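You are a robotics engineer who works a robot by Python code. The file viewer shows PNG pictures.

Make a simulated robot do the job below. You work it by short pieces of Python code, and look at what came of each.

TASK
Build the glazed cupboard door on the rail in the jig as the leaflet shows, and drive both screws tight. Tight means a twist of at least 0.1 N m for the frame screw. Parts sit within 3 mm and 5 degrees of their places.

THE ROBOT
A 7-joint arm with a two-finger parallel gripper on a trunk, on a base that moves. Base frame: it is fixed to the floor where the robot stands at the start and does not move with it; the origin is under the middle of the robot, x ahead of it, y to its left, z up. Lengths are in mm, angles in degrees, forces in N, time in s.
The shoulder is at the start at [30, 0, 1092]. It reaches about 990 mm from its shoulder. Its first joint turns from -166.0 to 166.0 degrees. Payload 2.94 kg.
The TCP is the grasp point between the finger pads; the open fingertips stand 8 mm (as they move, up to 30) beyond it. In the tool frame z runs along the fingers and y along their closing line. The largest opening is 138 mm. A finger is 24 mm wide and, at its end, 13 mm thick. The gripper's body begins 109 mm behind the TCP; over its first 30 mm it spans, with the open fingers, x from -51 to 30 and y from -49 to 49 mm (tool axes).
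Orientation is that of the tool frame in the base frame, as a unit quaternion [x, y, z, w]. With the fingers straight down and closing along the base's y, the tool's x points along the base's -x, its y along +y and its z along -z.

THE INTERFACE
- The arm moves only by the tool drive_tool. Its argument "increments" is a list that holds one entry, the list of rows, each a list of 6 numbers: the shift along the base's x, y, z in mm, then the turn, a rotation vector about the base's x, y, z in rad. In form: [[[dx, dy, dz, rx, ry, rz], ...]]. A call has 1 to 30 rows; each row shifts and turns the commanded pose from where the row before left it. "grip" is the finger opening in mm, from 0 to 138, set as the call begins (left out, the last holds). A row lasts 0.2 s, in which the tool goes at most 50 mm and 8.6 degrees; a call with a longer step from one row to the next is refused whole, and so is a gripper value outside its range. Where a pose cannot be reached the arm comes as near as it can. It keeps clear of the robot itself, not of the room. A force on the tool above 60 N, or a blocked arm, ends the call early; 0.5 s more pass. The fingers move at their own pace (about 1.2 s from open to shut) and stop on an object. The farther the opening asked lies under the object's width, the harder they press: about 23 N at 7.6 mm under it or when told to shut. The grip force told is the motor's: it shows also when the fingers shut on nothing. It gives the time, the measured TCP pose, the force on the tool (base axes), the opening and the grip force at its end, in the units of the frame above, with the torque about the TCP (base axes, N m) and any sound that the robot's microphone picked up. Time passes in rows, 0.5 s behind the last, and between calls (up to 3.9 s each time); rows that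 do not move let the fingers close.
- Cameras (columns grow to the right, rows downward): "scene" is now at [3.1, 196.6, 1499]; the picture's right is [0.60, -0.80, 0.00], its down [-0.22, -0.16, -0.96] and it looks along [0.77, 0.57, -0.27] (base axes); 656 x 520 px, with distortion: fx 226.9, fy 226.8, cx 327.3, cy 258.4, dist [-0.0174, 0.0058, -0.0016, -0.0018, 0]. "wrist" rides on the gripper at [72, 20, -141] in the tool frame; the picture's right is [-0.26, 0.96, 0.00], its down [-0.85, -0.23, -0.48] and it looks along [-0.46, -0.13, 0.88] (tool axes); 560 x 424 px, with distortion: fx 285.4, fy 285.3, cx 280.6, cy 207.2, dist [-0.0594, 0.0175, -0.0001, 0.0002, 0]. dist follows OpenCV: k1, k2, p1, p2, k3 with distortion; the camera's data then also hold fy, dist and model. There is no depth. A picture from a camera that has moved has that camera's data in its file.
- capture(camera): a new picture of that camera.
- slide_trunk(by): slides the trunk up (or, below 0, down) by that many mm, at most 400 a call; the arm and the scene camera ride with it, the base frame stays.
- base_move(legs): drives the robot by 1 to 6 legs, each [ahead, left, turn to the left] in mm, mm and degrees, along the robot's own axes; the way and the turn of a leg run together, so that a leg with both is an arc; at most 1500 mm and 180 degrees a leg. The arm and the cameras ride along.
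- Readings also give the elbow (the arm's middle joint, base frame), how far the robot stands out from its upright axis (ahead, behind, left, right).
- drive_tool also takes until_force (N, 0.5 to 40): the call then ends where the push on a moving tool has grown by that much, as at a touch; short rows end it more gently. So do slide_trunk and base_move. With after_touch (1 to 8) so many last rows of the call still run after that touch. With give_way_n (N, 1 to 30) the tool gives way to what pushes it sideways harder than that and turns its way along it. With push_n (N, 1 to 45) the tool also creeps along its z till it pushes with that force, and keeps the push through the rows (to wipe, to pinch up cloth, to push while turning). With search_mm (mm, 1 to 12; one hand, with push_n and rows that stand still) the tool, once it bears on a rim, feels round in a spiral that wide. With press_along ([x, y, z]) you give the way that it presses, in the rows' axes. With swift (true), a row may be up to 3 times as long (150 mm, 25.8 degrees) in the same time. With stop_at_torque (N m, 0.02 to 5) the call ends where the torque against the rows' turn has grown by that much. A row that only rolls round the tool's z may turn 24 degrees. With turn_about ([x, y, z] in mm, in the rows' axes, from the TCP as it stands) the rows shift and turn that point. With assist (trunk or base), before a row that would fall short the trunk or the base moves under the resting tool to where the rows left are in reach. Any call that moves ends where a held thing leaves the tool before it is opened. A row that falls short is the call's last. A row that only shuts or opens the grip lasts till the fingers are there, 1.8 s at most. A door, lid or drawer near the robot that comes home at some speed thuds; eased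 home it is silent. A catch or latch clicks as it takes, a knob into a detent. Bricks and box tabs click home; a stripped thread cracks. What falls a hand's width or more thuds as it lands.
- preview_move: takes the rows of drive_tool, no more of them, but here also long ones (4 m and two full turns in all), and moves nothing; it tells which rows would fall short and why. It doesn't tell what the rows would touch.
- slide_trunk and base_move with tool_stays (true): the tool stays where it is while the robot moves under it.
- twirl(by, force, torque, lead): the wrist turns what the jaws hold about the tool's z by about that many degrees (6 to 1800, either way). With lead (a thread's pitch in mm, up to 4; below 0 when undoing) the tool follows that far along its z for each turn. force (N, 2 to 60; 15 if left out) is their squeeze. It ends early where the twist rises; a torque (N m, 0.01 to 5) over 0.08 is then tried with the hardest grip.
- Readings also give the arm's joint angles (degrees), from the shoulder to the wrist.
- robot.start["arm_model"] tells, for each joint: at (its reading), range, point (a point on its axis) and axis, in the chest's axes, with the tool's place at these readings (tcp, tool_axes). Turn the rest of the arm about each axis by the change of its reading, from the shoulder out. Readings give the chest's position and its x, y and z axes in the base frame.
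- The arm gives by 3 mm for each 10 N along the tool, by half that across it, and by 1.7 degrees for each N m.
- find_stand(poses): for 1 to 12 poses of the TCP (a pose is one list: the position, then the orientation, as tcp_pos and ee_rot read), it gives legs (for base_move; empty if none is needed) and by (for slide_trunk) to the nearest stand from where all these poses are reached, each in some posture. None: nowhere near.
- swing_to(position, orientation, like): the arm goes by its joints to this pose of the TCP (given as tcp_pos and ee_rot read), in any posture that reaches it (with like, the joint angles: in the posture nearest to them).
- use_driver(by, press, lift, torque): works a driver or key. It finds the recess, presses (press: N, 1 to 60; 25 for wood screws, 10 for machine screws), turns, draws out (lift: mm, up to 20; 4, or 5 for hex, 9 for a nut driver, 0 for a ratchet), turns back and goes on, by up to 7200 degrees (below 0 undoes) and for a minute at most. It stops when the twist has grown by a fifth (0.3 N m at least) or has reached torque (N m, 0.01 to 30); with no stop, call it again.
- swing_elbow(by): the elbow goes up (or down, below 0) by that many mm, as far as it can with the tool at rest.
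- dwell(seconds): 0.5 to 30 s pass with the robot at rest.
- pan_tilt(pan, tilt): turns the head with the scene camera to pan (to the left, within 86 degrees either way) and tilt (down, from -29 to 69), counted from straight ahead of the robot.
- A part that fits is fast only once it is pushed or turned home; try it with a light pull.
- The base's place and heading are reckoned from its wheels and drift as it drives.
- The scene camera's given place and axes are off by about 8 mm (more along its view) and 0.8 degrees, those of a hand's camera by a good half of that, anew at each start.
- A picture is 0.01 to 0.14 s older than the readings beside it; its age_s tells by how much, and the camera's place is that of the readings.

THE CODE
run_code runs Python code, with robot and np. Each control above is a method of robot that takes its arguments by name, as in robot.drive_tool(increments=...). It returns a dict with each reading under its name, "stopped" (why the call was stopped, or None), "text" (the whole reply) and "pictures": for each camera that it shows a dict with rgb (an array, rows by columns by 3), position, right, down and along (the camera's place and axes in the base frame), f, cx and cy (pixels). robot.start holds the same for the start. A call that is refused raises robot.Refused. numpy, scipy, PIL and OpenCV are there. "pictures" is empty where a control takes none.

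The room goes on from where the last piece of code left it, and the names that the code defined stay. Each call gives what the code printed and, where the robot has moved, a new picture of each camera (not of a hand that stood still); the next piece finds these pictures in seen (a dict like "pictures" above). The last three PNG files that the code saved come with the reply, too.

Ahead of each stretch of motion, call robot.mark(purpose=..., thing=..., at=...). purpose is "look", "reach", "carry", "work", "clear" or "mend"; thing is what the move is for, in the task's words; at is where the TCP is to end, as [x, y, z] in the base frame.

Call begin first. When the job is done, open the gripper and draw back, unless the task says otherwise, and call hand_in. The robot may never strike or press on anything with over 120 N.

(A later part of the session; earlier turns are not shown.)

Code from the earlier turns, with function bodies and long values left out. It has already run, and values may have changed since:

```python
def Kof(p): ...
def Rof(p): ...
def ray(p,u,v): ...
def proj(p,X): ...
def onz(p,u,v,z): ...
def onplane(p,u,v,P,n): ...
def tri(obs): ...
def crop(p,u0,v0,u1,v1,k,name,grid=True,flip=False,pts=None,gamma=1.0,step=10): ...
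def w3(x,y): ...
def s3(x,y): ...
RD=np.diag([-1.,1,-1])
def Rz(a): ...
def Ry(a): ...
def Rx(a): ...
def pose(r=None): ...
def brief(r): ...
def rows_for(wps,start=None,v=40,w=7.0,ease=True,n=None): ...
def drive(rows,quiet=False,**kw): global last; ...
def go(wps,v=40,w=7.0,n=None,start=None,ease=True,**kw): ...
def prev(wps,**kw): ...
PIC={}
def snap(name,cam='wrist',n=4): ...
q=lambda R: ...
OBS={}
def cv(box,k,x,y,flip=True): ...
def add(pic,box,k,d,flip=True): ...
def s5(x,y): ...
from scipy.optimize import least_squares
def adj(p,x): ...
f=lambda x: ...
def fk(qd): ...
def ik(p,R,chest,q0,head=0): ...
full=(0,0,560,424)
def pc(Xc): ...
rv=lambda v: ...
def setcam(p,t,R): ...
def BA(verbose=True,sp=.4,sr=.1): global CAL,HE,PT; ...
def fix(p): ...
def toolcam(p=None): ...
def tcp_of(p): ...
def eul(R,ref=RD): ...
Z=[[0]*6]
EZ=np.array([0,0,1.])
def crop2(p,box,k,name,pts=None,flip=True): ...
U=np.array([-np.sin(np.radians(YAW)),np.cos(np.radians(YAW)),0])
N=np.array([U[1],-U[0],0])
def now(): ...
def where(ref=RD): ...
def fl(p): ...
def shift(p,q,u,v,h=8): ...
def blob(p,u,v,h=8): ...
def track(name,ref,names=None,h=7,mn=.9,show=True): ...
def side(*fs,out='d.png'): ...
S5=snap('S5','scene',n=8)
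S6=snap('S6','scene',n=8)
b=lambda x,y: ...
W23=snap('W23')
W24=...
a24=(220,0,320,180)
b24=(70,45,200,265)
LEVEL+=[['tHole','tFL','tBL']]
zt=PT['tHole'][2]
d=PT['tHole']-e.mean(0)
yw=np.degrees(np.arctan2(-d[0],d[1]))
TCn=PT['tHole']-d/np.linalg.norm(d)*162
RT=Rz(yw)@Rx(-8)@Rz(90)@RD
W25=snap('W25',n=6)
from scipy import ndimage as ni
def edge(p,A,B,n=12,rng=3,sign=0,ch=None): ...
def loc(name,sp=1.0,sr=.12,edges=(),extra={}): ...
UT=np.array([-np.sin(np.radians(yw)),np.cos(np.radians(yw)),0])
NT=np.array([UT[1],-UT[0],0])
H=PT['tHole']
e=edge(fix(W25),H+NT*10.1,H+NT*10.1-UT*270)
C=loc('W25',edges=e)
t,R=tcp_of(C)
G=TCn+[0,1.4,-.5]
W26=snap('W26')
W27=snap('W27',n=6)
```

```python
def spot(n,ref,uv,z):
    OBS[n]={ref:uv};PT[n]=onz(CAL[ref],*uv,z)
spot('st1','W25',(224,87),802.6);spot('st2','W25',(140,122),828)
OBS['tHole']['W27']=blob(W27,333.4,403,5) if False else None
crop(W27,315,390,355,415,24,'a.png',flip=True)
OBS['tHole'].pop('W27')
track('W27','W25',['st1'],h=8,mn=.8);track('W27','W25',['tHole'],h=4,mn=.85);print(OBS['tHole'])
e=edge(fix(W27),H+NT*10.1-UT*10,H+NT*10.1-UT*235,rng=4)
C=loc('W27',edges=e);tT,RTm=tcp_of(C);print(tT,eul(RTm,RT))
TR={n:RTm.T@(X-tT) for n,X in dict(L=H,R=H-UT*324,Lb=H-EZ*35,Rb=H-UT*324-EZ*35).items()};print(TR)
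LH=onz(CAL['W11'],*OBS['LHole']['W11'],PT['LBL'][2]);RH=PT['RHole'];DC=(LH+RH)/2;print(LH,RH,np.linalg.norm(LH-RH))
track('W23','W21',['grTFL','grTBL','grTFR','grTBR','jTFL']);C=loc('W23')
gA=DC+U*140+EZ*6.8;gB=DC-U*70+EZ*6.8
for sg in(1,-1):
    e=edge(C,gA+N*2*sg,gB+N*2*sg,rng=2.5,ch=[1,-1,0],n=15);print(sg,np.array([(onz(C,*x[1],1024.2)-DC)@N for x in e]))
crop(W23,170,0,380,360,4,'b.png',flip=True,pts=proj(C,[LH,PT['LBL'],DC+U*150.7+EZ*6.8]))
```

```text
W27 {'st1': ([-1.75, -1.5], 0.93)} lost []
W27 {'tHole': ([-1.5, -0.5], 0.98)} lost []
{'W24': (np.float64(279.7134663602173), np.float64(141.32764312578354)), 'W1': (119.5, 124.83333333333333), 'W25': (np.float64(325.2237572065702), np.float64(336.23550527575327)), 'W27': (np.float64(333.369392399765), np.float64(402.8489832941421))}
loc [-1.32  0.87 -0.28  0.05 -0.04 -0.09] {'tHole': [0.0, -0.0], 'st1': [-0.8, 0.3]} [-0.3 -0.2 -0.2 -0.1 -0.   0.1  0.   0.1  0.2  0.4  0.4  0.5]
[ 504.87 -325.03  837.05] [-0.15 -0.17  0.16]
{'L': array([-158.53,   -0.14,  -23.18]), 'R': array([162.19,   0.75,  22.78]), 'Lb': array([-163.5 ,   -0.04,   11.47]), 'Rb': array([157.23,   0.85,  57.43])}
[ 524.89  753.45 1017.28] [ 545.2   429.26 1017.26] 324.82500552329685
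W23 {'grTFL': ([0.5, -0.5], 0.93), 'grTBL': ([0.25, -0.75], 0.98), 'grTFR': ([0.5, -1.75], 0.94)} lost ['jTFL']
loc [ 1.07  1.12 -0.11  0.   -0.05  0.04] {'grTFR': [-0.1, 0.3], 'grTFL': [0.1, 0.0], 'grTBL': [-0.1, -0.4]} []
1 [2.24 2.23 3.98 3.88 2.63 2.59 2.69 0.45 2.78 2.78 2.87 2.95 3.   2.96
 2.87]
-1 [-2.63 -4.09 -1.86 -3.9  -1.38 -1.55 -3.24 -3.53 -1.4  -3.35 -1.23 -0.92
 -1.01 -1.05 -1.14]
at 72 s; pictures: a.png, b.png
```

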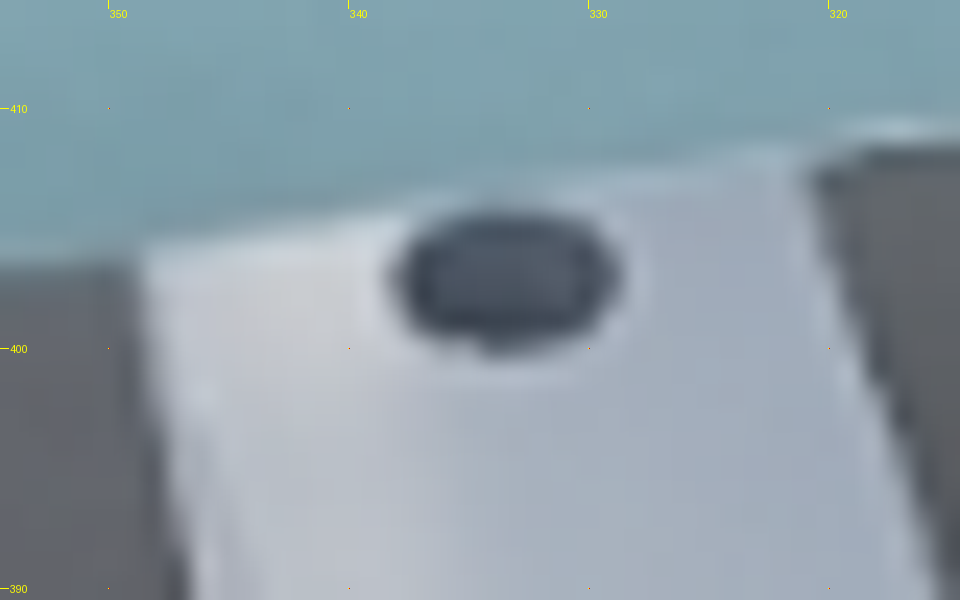

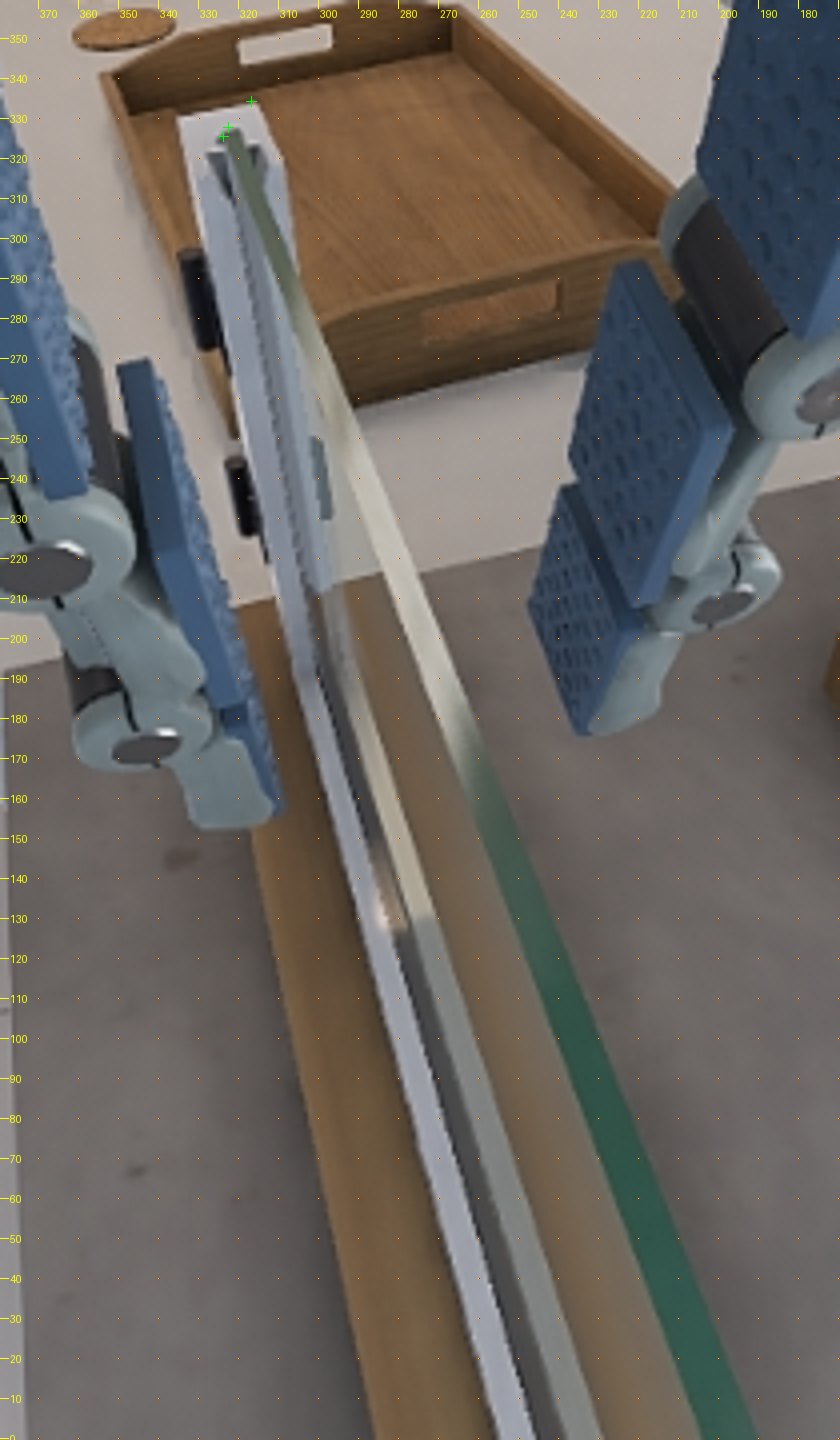

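```python
add('W23',(170,0,380,360),4,dict(LBL=(257,104),LFL=(177,118)))
LEVEL[-2]+=['LFL'];print(LEVEL[-2])
OBS['st2'].clear();OBS.pop('st2')
BA(False,sp=1.0,sr=.12)
LH=onz(CAL['W11'],*OBS['LHole']['W11'],PT['LBL'][2]);RH=PT['RHole'];DC=(LH+RH)/2;print(LH,RH,np.linalg.norm(LH-RH),PT['tHole'])
TC=toolcam();nt=RTm.T@EZ
e=edge(dict(TC,rgb=W27['rgb']),TR['L']+[8,-10,1.1],TR['L']*.27+TR['R']*.73+[0,-10,0],rng=3)
print(np.array([onplane(TC,*x[1],TR['L'],nt) for x in e])[:,:2].T)
DY=np.degrees(np.arctan2(-(LH-RH)[0],(LH-RH)[1]));print('door yaw',DY)
RP=Rz(3.5-yw-.1)@RTm
mid=(TR['L']+TR['R'])/2*[1,0,1]
PP=DC+EZ*35-RP@mid;print(PP)
wps=[(tT+[0,0,30],RTm),(tT+[3,70,95],RTm),([530,190,1095],RP),(PP+[0,0,40]-U*30,RP),(PP+[0,0,13],RP)]
prev(wps,start=(tT,RTm))
robot.mark(purpose="carry",thing="top rail",at=fl(PP))
r=go(wps,start=(tT,RTm),v=40)
W28=snap('W28',n=6);where(RP)
crop(W28,0,0,560,424,3,'w.png',grid=False,flip=True,gamma=.8,pts=proj(fix(W28),[PT[n] for n in ['grTFL','grTFR','grTBL','grTBR','jTFL','jTBL']]))
S7=snap('S7','scene',n=8);crop(S7,200,270,345,350,12,'s.png')
```

```text
['RHole', 'LBL', 'LFL']
he [ 2.01 -1.18 10.73 -0.59  0.09 -0.07] sd [0.2  1.31 1.77 0.08 0.06 0.05] g [[ 1.82  3.32 -0.3 ]] fw 11.64 {30.3: [0.1, 25.2], 49.3: [0.1, 25.4], 63.7: [0.1, 24.8], 138: [-0.4, 4.7]} rms 0.22
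{('grBFL', 'W17'): [-1.2, 0.3]}
[ 525.41  753.31 1016.5 ] [ 545.5   429.16 1016.46] 324.7685871776677 [ 495.11 -165.35  836.93]
[[-150.59 -130.06 -109.49  -88.92  -68.37  -47.8   -27.23   -6.67   13.9
    34.46   55.03   75.6 ]
 [  -9.93  -10.03   -9.97   -9.91   -9.98   -9.92   -9.85   -9.85   -9.89
    -9.92   -9.84   -9.82]]
door yaw 3.5476380680198054
[ 535.34  593.02 1051.02]
every row is in reach
{'time': 78.2, 'tcp_pos': [535.8, 592.6, 1065.7], 'ee_rot': [0.727, -0.683, 0.053, 0.048], 'wrist_force': [-0.5, -0.4, -1.7], 'torque': [0.05, -0.03, 0.02], 'grip_width': 20.0, 'grasp_force': 23.1, 'joint angles': [0.2, 67.9, 84.3, 88.2, -68.9, 93.6, -7.7], 'stopped': None}
  > joints allow a turn about the tool's z of: [260.0, -160.0]
cam tcp [ 534.72  592.5  1065.65] [-0.09 -0.01  0.09]
at 78 s; pictures: scene, wrist, w.png, s.png
```

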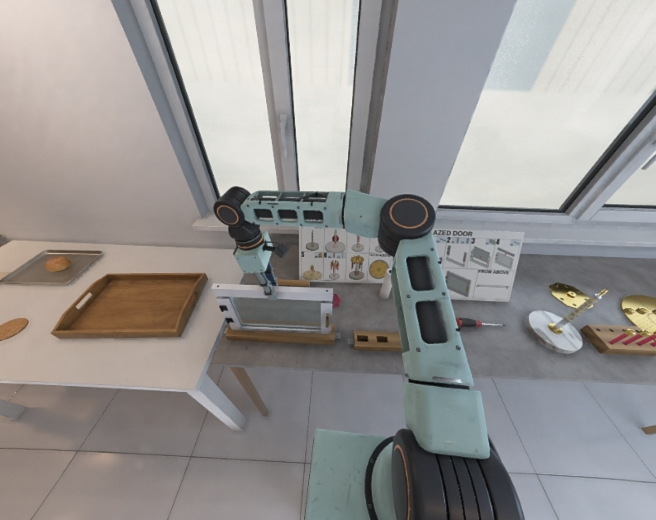

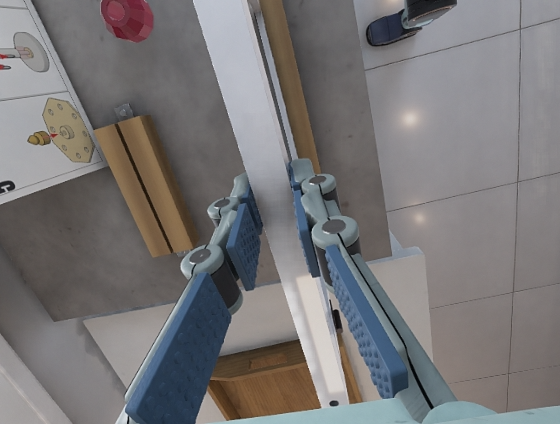

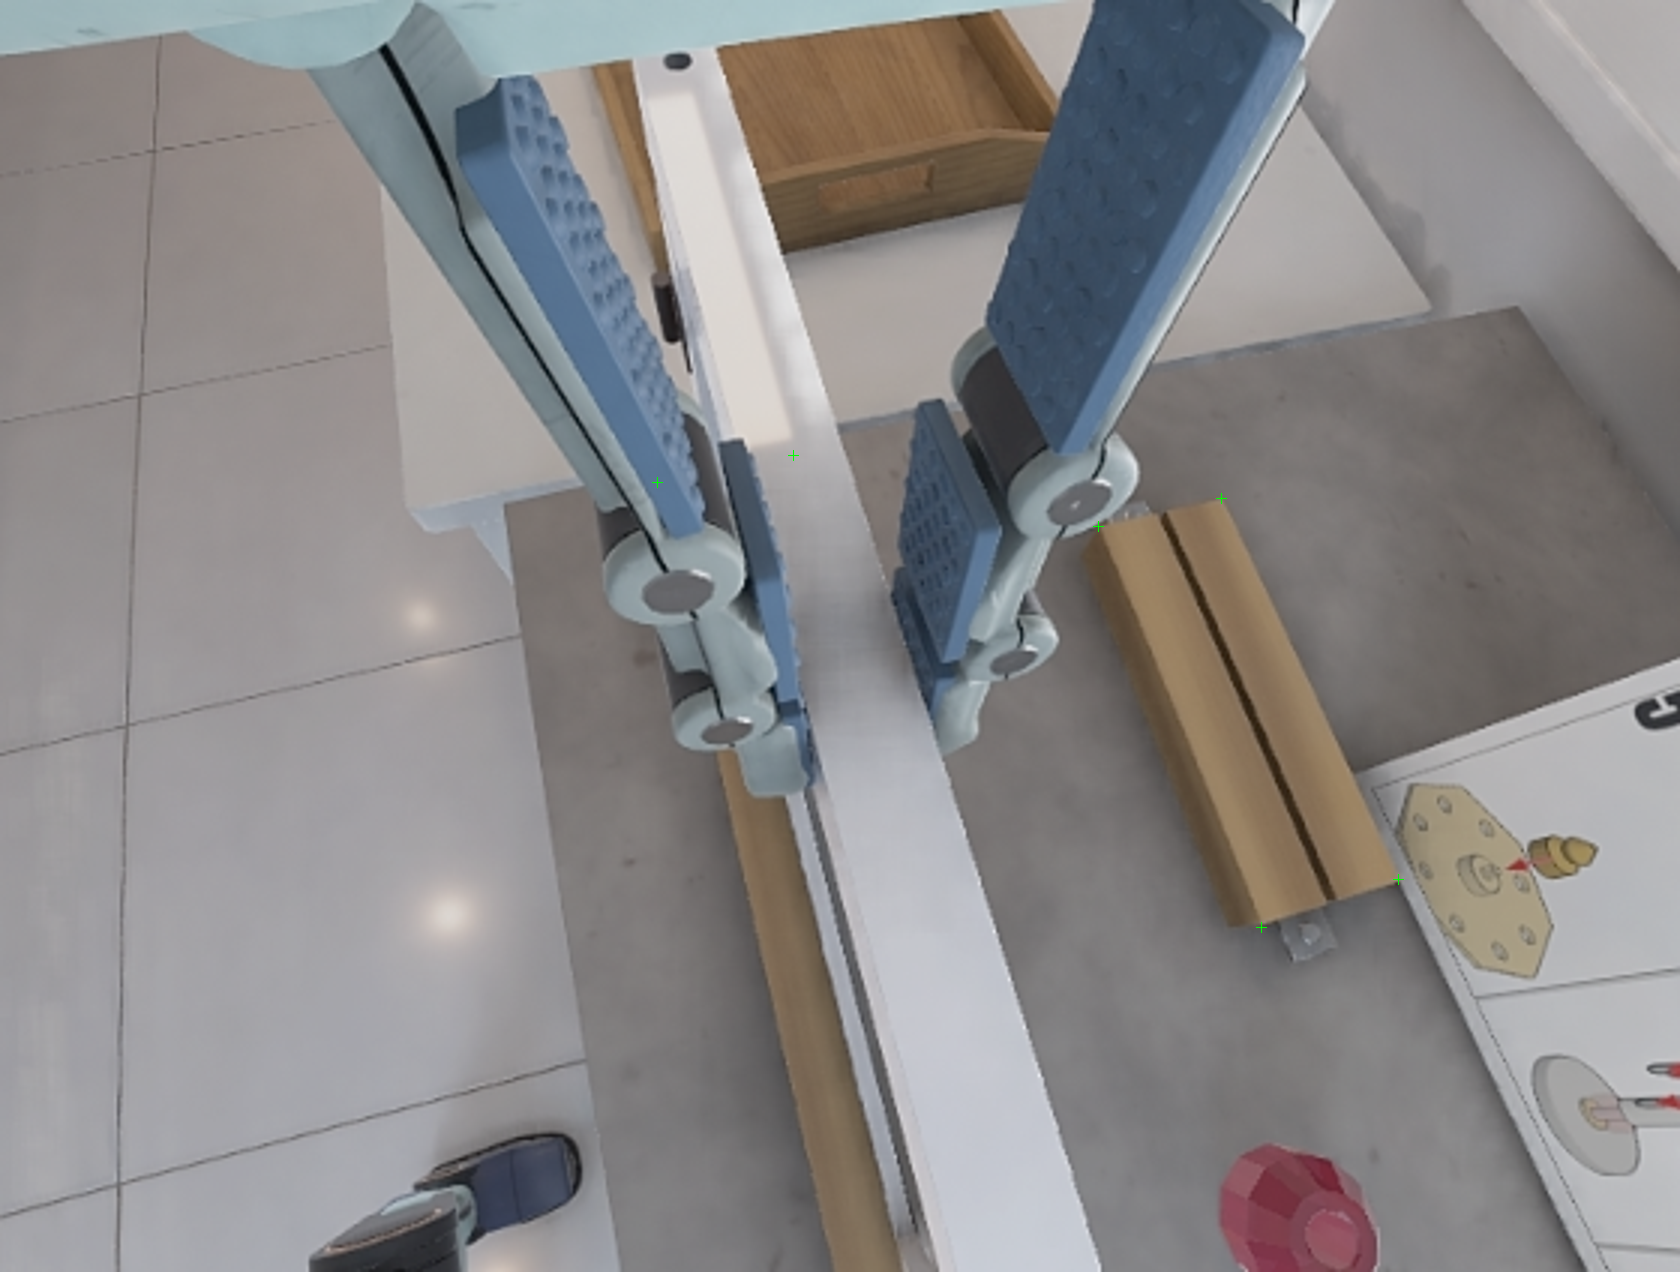

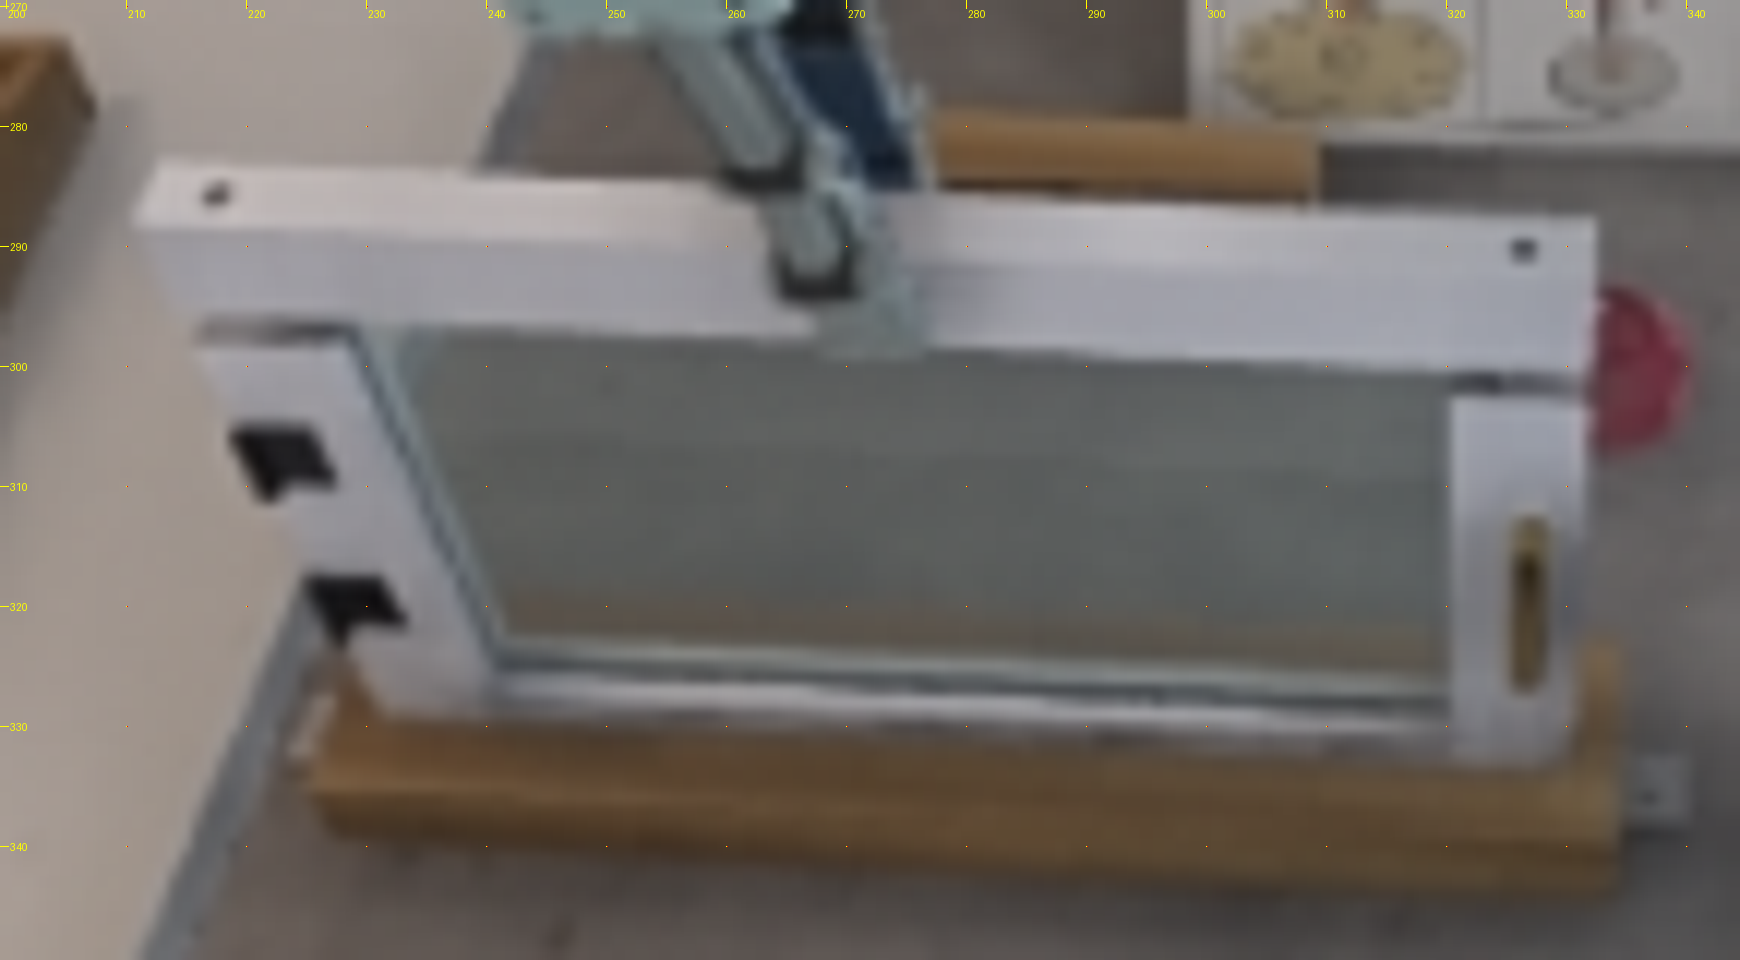

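```python
track('W28','W23',['grTBL','grTFR'],mn=.85);track('W28','W21',['grTBR'],mn=.8)
e=edge(fix(W28),PT['jTFR']+U*60,PT['jTFR']+U*230,rng=2.5,ch=[1,0,-1],n=8)
C=loc('W28',edges=e);t,R=tcp_of(C);print(t,eul(R,RP))
print('slip',shift(W27,W28,333,402,5))
for n in TR: TR[n][1]=.1
Lw,Rw=t+R@TR['L'],t+R@TR['R'];print(Lw-LH,Rw-RH,(t+R@TR['Lb'])-LH,(t+R@TR['Rb'])-RH)
# scene check
o6=[blob(S6,222.6,295.6,2),blob(S6,326.3,300.3,2)];o5=[blob(S5,222.6,295.6,2),blob(S5,326.3,300.3,2)];o7=[blob(S7,217.5,285.7,2),blob(S7,326.4,290.3,2)];print(np.array(o5),np.array(o6),np.array(o7))
print('scene shift',shift(S6,S7,326,318,6),shift(S6,S7,224,312,8),shift(S5,S7,326,318,6),shift(S5,S7,224,312,8))
def adj(p,x): return setcam(p,p['position']+x[:3],rv(x[3:])@Rof(p))
sol=least_squares(lambda x:np.r_[(proj(adj(S6,x),[LH,RH])-np.array(o6)).ravel()/.1,x[:3]/8,x[3:]/.014],np.zeros(6));print(proj(adj(S6,sol.x),[Lw,Rw]),proj(adj(S6,sol.x),[LH+EZ*49,RH+EZ*49]))
```

```text
W28 {'grTBL': ([-0.5, -0.5], 0.99), 'grTFR': ([-0.75, 1.0], 0.92)} lost []
W28 {} lost ['grTBR']
loc [ 0.08 -0.21 -0.81  0.01  0.02  0.01] {'grTFR': [0.4, -0.7], 'grTBL': [0.2, 0.5]} [-0.   0.1  0.   0.1  0.2  0.1  0.3  0.2]
[ 534.75  592.32 1064.84] [-0.08  0.01  0.1 ]
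slip [0.26 0.22]
[-0.98 -1.1  48.57] [-0.4  -0.3  49.06] [-0.88 -1.15 13.57] [-0.3  -0.34 14.06]
[[223.86 295.58]
 [324.   300.24]] [[223.81 296.  ]
 [324.   300.32]] [[217.62 285.76]
 [326.59 290.47]]
scene shift [-0.03 -0.19] [-0.05 -0.08] [-0.08 -0.03] [-0.05  0.02]
[[219.32 286.43]
 [324.17 290.56]] [[219.08 286.07]
 [324.09 290.47]]
at 78 s; pictures: none, as the robot has not moved
```

```python
rows=[[.6,.45,-4,0,0,float(np.radians(-.09))]]+[[0,0,-1.5,0,0,0]]*11
r=drive(rows,until_force=8)
W29=snap('W29',n=6);track('W29','W28',['grTBL','grTFR'],mn=.85)
e=edge(fix(W29),PT['jTFR']+U*60,PT['jTFR']+U*230,rng=2.5,ch=[1,0,-1],n=8)
C=loc('W29',edges=e);t,R=tcp_of(C);print(t,eul(R,RP));print('slip',shift(W28,W29,333,402,5));print((t+R@TR['Lb'])-LH,(t+R@TR['Rb'])-RH)
S8=snap('S8','scene',n=8);crop(S8,200,270,345,350,12,'s.png')
```

```text
{'time': 80.3, 'tcp_pos': [534.6, 593.4, 1057.3], 'ee_rot': [0.727, -0.682, 0.056, 0.051], 'wrist_force': [1.5, 0.5, 1.6], 'torque': [0.03, -0.02, 0.07], 'grip_width': 20.0, 'grasp_force': 22.7, 'joint angles': [-0.2, 68.2, 83.2, 88.3, -69.3, 92.8, -7.6], 'stopped': "stopped in row 8: the force on the tool changed by as much as was asked; the commanded pose now lies on the row's line, as far along as the tool got"}
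  > joints allow a turn about the tool's z of: [260.0, -160.0]
  > stopped in row 8: the force on the tool changed by as much as was asked; the commanded pose now lies on the row's line, as far along as the tool got
W29 {'grTBL': ([0.5, 0.75], 1.0), 'grTFR': ([0.5, 0.25], 0.98)} lost []
loc [ 0.9  -0.45 -1.23 -0.02 -0.04 -0.  ] {'grTFR': [0.4, -0.7], 'grTBL': [0.2, 0.3]} [0.1 0.2 0.  0.1 0.2 0.2 0.2 0.3]
[ 535.82  593.1  1056.84] [-0.42 -0.1   0.13]
slip [-0.34 -2.9 ]
[ 0.18 -0.58  4.61] [0.89 0.24 7.06]
at 80 s; pictures: scene, wrist, s.png
```

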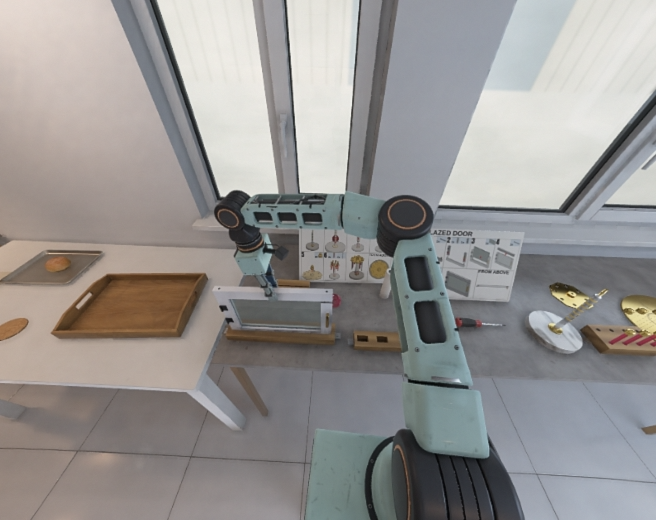

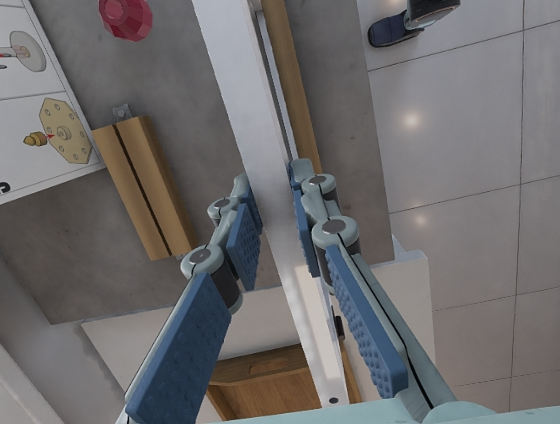

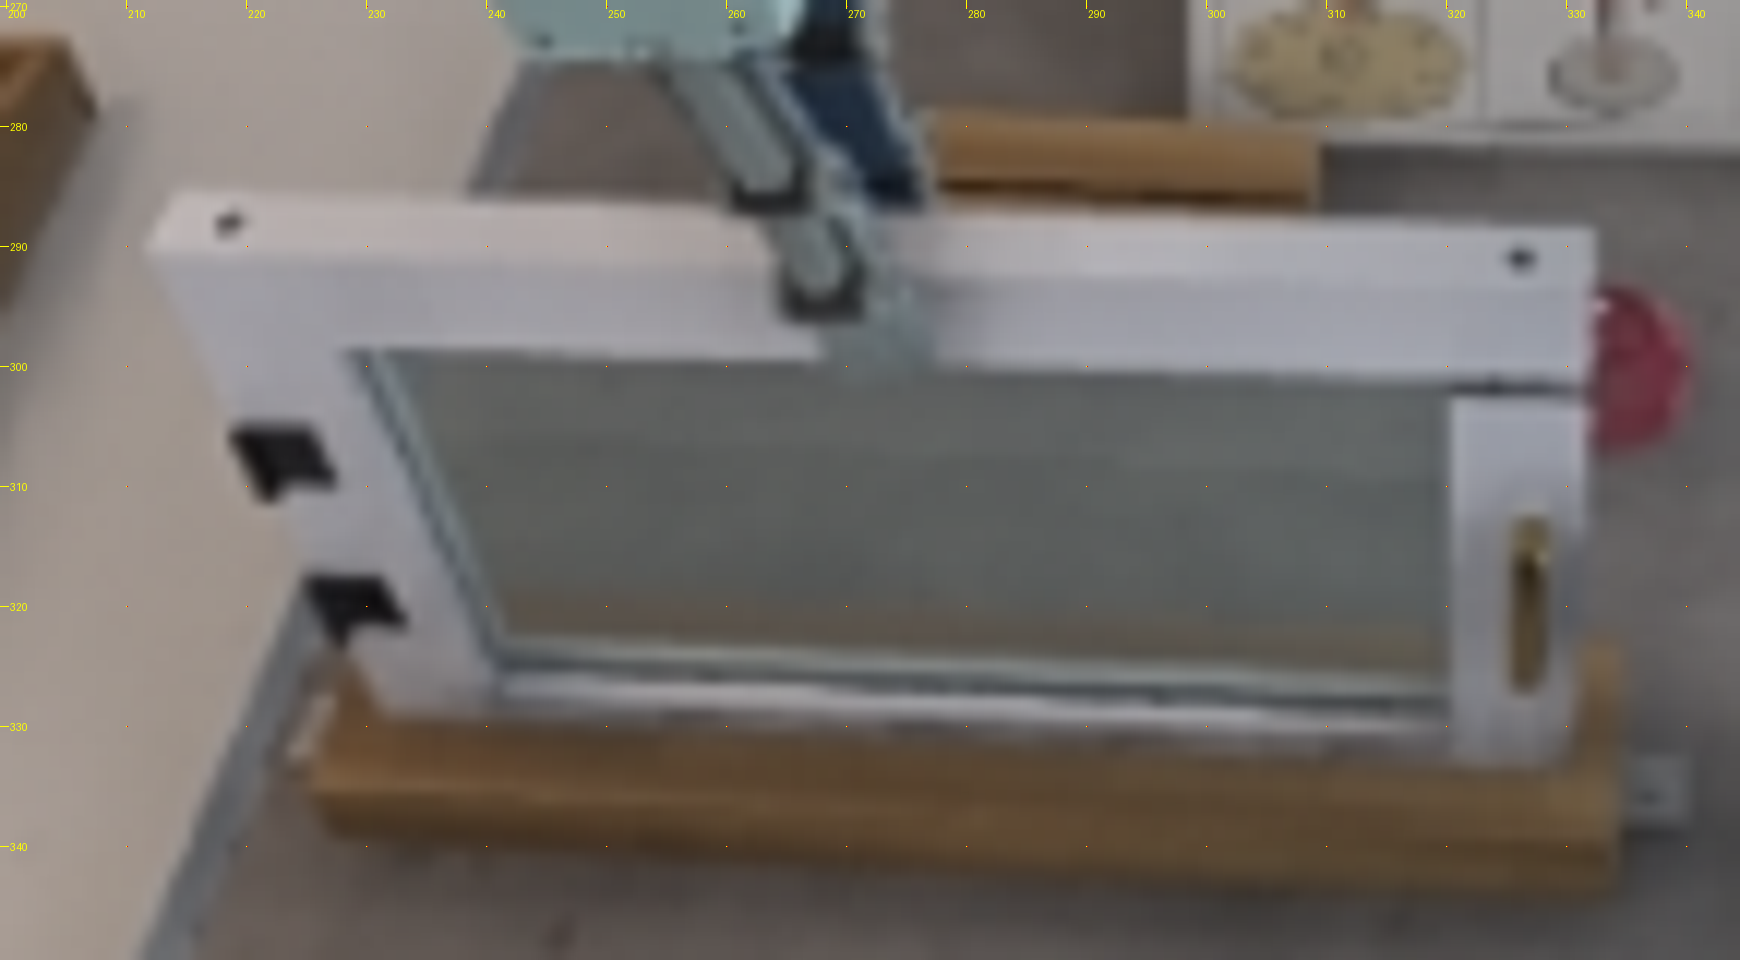

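```python
robot.mark(purpose="work",thing="top rail",at=fl(PP))
d=-U*.65-N*.1
rows=[[d[0],d[1],0.3,0,0,0]]*2+[[0,0,-1.2,float(np.radians(.15)),0,0]]*4+[[0,0,-1.2,0,0,0]]*4
r=drive([list(map(float,x)) for x in rows],until_force=7)
def railstate(nm):
    W=snap(nm,n=6);track(nm,'W28',['grTBL','grTFR'],mn=.85)
    e=edge(fix(W),PT['jTFR']+U*60,PT['jTFR']+U*230,rng=2.5,ch=[1,0,-1],n=8)
    C=loc(nm,edges=e);t,R=tcp_of(C);print(t,eul(R,RP));print('slip',shift(W28,W,333,402,5));print((t+R@TR['Lb'])-LH,(t+R@TR['Rb'])-RH)
    S=snap('S'+nm,'scene',n=8);crop(S,200,270,345,350,12,'s.png');print(blob(S,218.6,288,2),blob(S,326.4,292,2));return t,R
t,R=railstate('W30')
```

```text
{'time': 82.8, 'tcp_pos': [536.5, 593.3, 1053.6], 'ee_rot': [0.727, -0.683, 0.049, 0.045], 'wrist_force': [0.3, 0.5, -0.4], 'torque': [0.18, 0.05, -0.01], 'grip_width': 20.0, 'grasp_force': 23.1, 'joint angles': [0.7, 68.3, 83.2, 89.3, -69.2, 91.5, -7.6], 'stopped': "stopped in row 10: the force on the tool changed by as much as was asked; the commanded pose now lies on the row's line, as far along as the tool got"}
  > joints allow a turn about the tool's z of: [260.0, -160.0]
  > stopped in row 10: the force on the tool changed by as much as was asked; the commanded pose now lies on the row's line, as far along as the tool got
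W30 {'grTBL': ([0.0, 0.5], 1.0), 'grTFR': ([0.25, 0.25], 0.97)} lost []
loc [ 0.22 -0.44 -0.56 -0.02 -0.    0.02] {'grTFR': [0.2, -0.6], 'grTBL': [0.3, 0.4]} [-0.   0.2  0.2 -0.   0.1  0.1  0.1  0.2]
[ 535.83  591.64 1053.05] [0.51 0.   0.07]
slip [-0.23 -2.24]
[ 0.3  -1.47  3.43] [ 0.68 -0.67  0.58]
(np.float64(219.42060367454067), np.float64(288.1036745406824)) (np.float64(326.5), np.float64(292.5))
at 83 s; pictures: scene, wrist, s.png
```

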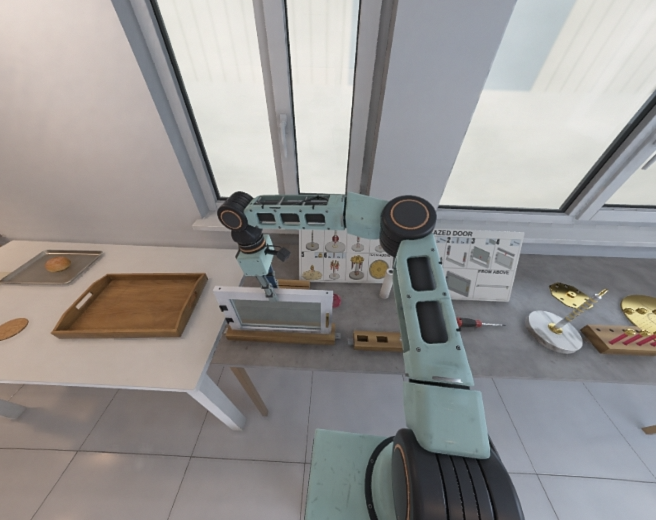

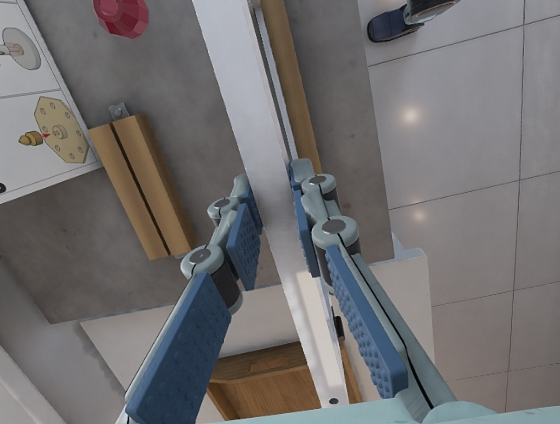

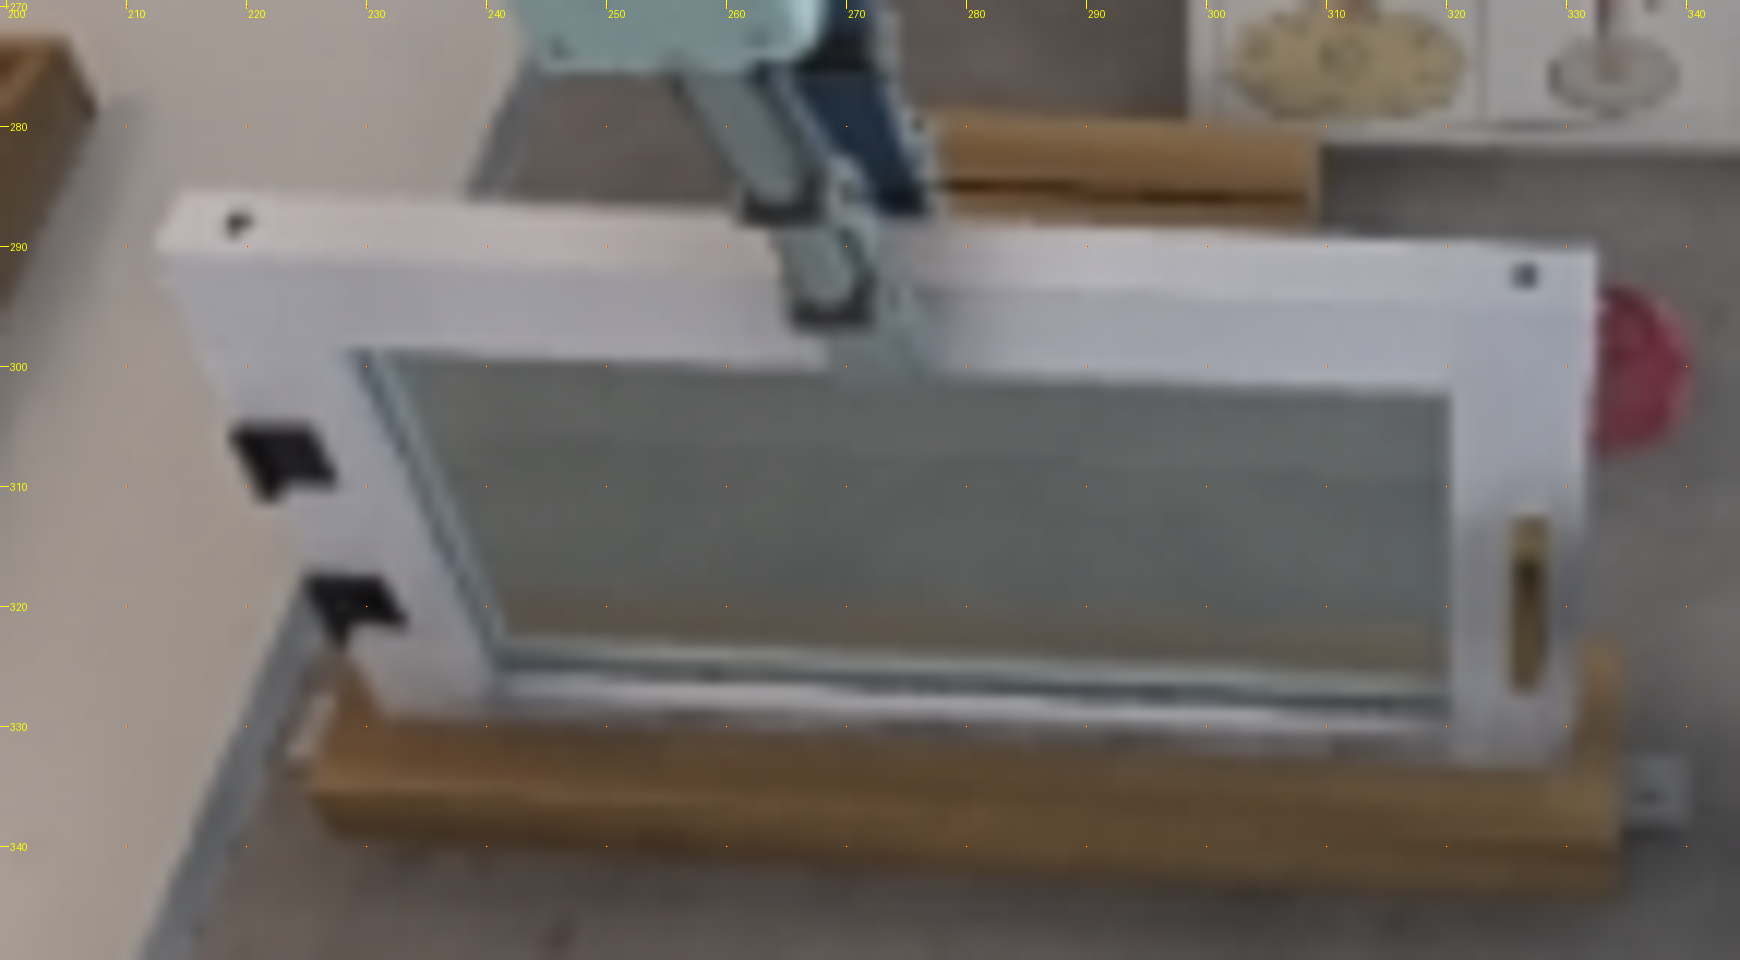

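```python
r=drive([[-.2,.7,0,float(np.radians(-.2)),0,0],[0,0,-2.5,0,0,0],[0,0,-2.5,0,0,0]]+Z*2)
t,R=railstate('W31')
```

```text
{'time': 83.8, 'tcp_pos': [536.1, 593.3, 1053.6], 'ee_rot': [0.728, -0.682, 0.051, 0.044], 'wrist_force': [-0.9, -1.8, 10.9], 'torque': [0.06, 0.05, -0.04], 'grip_width': 20.0, 'grasp_force': 22.1, 'joint angles': [0.5, 68.3, 83.0, 89.2, -69.3, 91.5, -7.5], 'stopped': None}
  > mean force: [-0.24, -1.34, 9.89]
  > joints allow a turn about the tool's z of: [260.0, -160.0]
W31 {'grTBL': ([1.0, 0.75], 1.0), 'grTFR': ([0.75, 0.75], 0.98)} lost []
loc [ 0.56 -0.75 -0.52 -0.02 -0.04 -0.07] {'grTFR': [0.4, -0.7], 'grTBL': [0.0, 0.4]} [-0.   0.   0.   0.1  0.1  0.2  0.2  0.4]
[ 535.51  591.31 1053.  ] [ 0.5  -0.08  0.14]
slip [-0.34 -1.74]
[-0.18 -1.82  3.33] [ 0.6  -0.99  0.59]
(np.float64(219.17697335344394), np.float64(288.4392911010558)) (np.float64(326.40395809080326), np.float64(292.53201396973225))
at 84 s; pictures: scene, wrist, s.png
```

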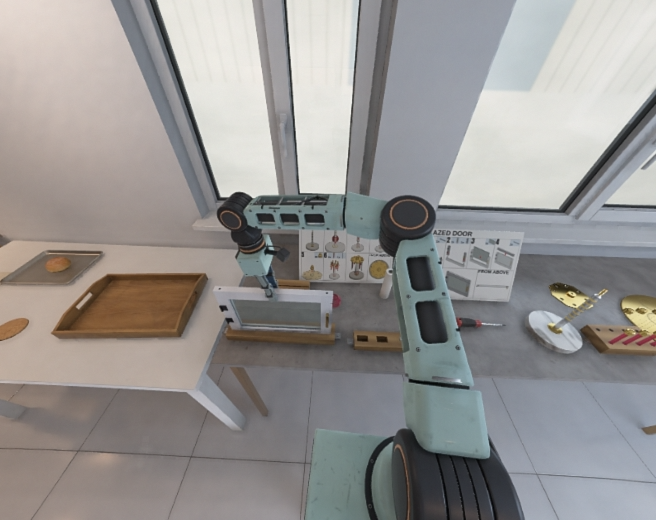

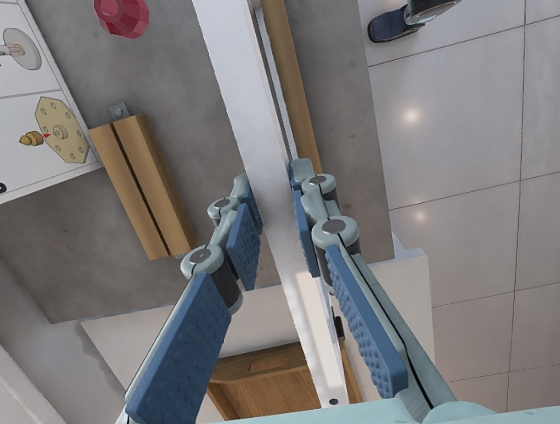

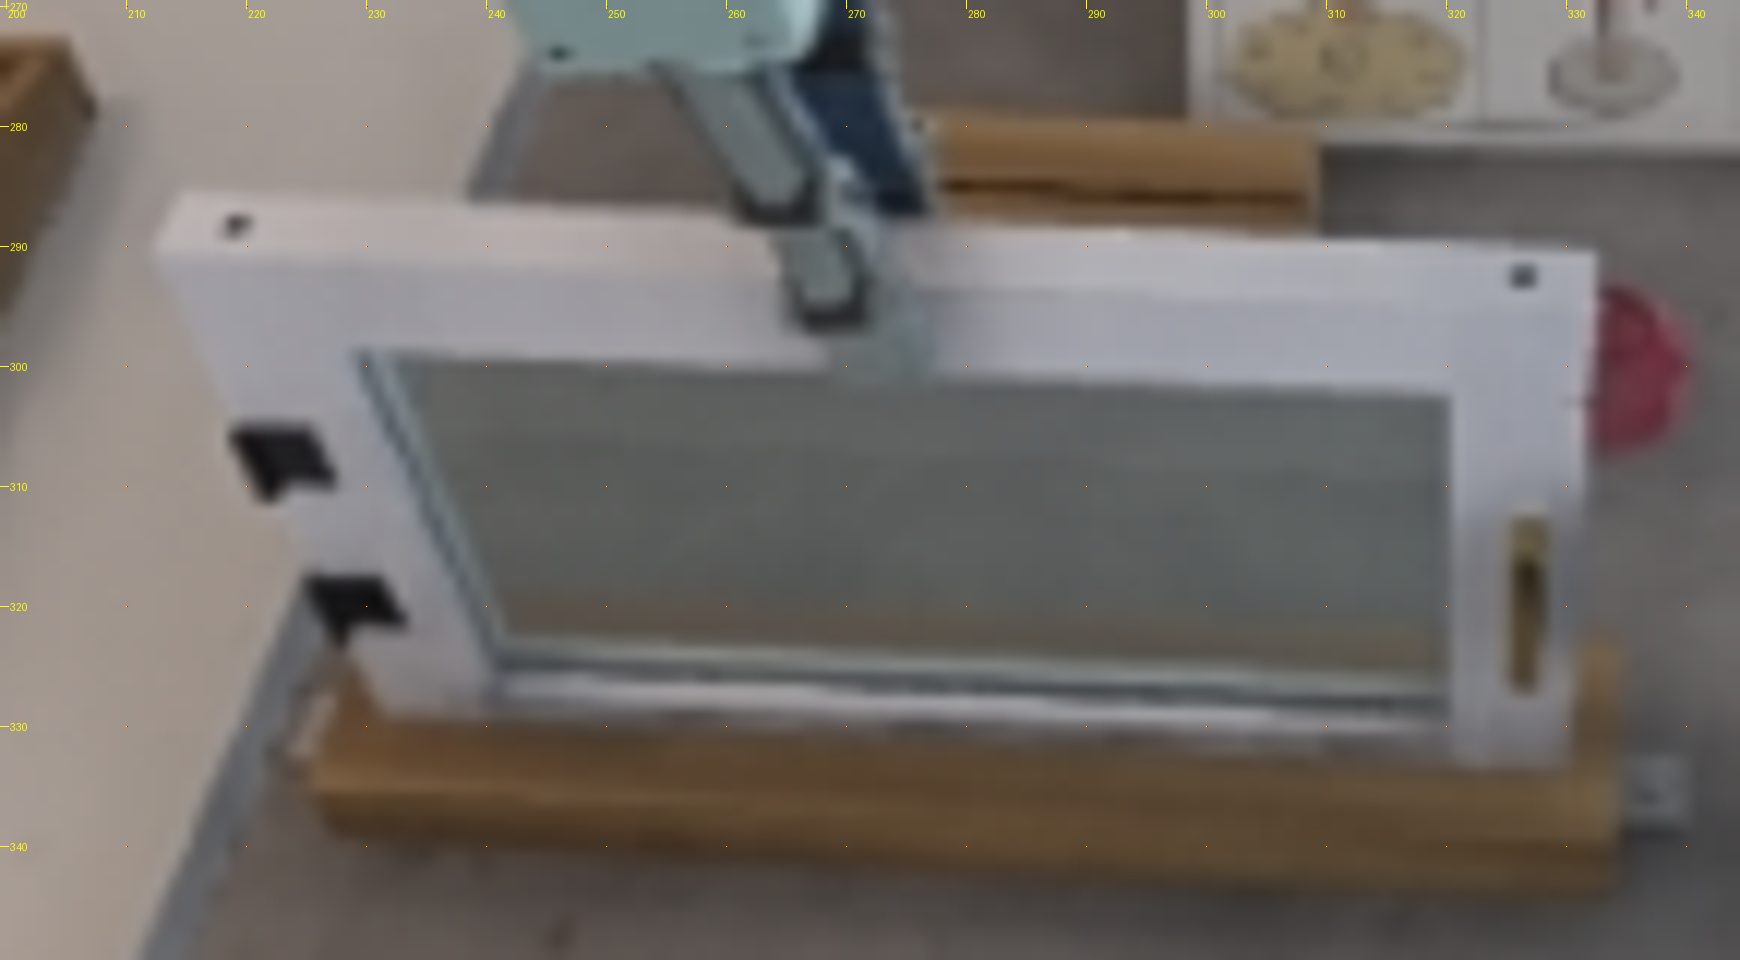

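```python
robot.mark(purpose="clear",thing="top rail",at=fl(t+[0,0,50]))
r=drive([[0,0,4,0,0,0]]+Z,grip=34)
W32=snap('W32');t,R=where(RP)
RX=Rz(93.4)@RD;S1=PT['sc1'];S2=PT['sc2'];print(S1,S2)
if r['grip_width']>28:
    robot.mark(purpose="reach",thing="first frame screw",at=fl(S1+[0,0,19]))
    r=go([(t+[0,0,34],R),(t+[0,0,52]-U*45,R),([543,365,1098],RX),(S1+[0,25,90],RX),(S1+[0,0,42],RX)],start=(t,R),v=40)
    W33=snap('W33',n=6);where(RX)
    crop(W33,190,40,380,240,7,'a.png',flip=True,gamma=.8,pts=proj(fix(W33),[PT[n] for n in ['sc1','sc2','rTFR','rTBR']]))
    S9=snap('S9','scene',n=8);print(blob(S9,218.6,288,2),blob(S9,326.4,292,2))
```

```text
{'time': 84.5, 'tcp_pos': [536.0, 592.2, 1052.2], 'ee_rot': [0.728, -0.682, 0.051, 0.044], 'wrist_force': [0.1, 0.0, -0.6], 'torque': [0.03, 0.01, -0.01], 'grip_width': 34.6, 'grasp_force': 0.1, 'joint angles': [0.6, 68.2, 82.9, 89.4, -69.2, 91.3, -7.5], 'stopped': None}
  > joints allow a turn about the tool's z of: [260.0, -160.0]
cam tcp [ 535.59  592.5  1052.33] [ 0.51 -0.1   0.16]
[541.13 161.34 854.63] [544.   116.25 854.47]
{'time': 87.9, 'tcp_pos': [541.3, 160.7, 896.6], 'ee_rot': [0.728, -0.686, 0.001, 0.001], 'wrist_force': [0.7, -0.1, 0.0], 'torque': [-0.01, 0.0, -0.01], 'grip_width': 34.6, 'grasp_force': 0.1, 'joint angles': [70.3, 84.1, 78.2, 120.1, -90.9, 77.0, -44.2], 'stopped': None}
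  > joints allow a turn about the tool's z of: [210.0, -120.0]
cam tcp [541.   162.65 896.89] [-0.09 -0.01  0.01]
(np.float64(219.48494983277592), np.float64(288.4849498327759)) (np.float64(326.03313086692435), np.float64(290.0))
at 88 s; pictures: scene, wrist, a.png
```

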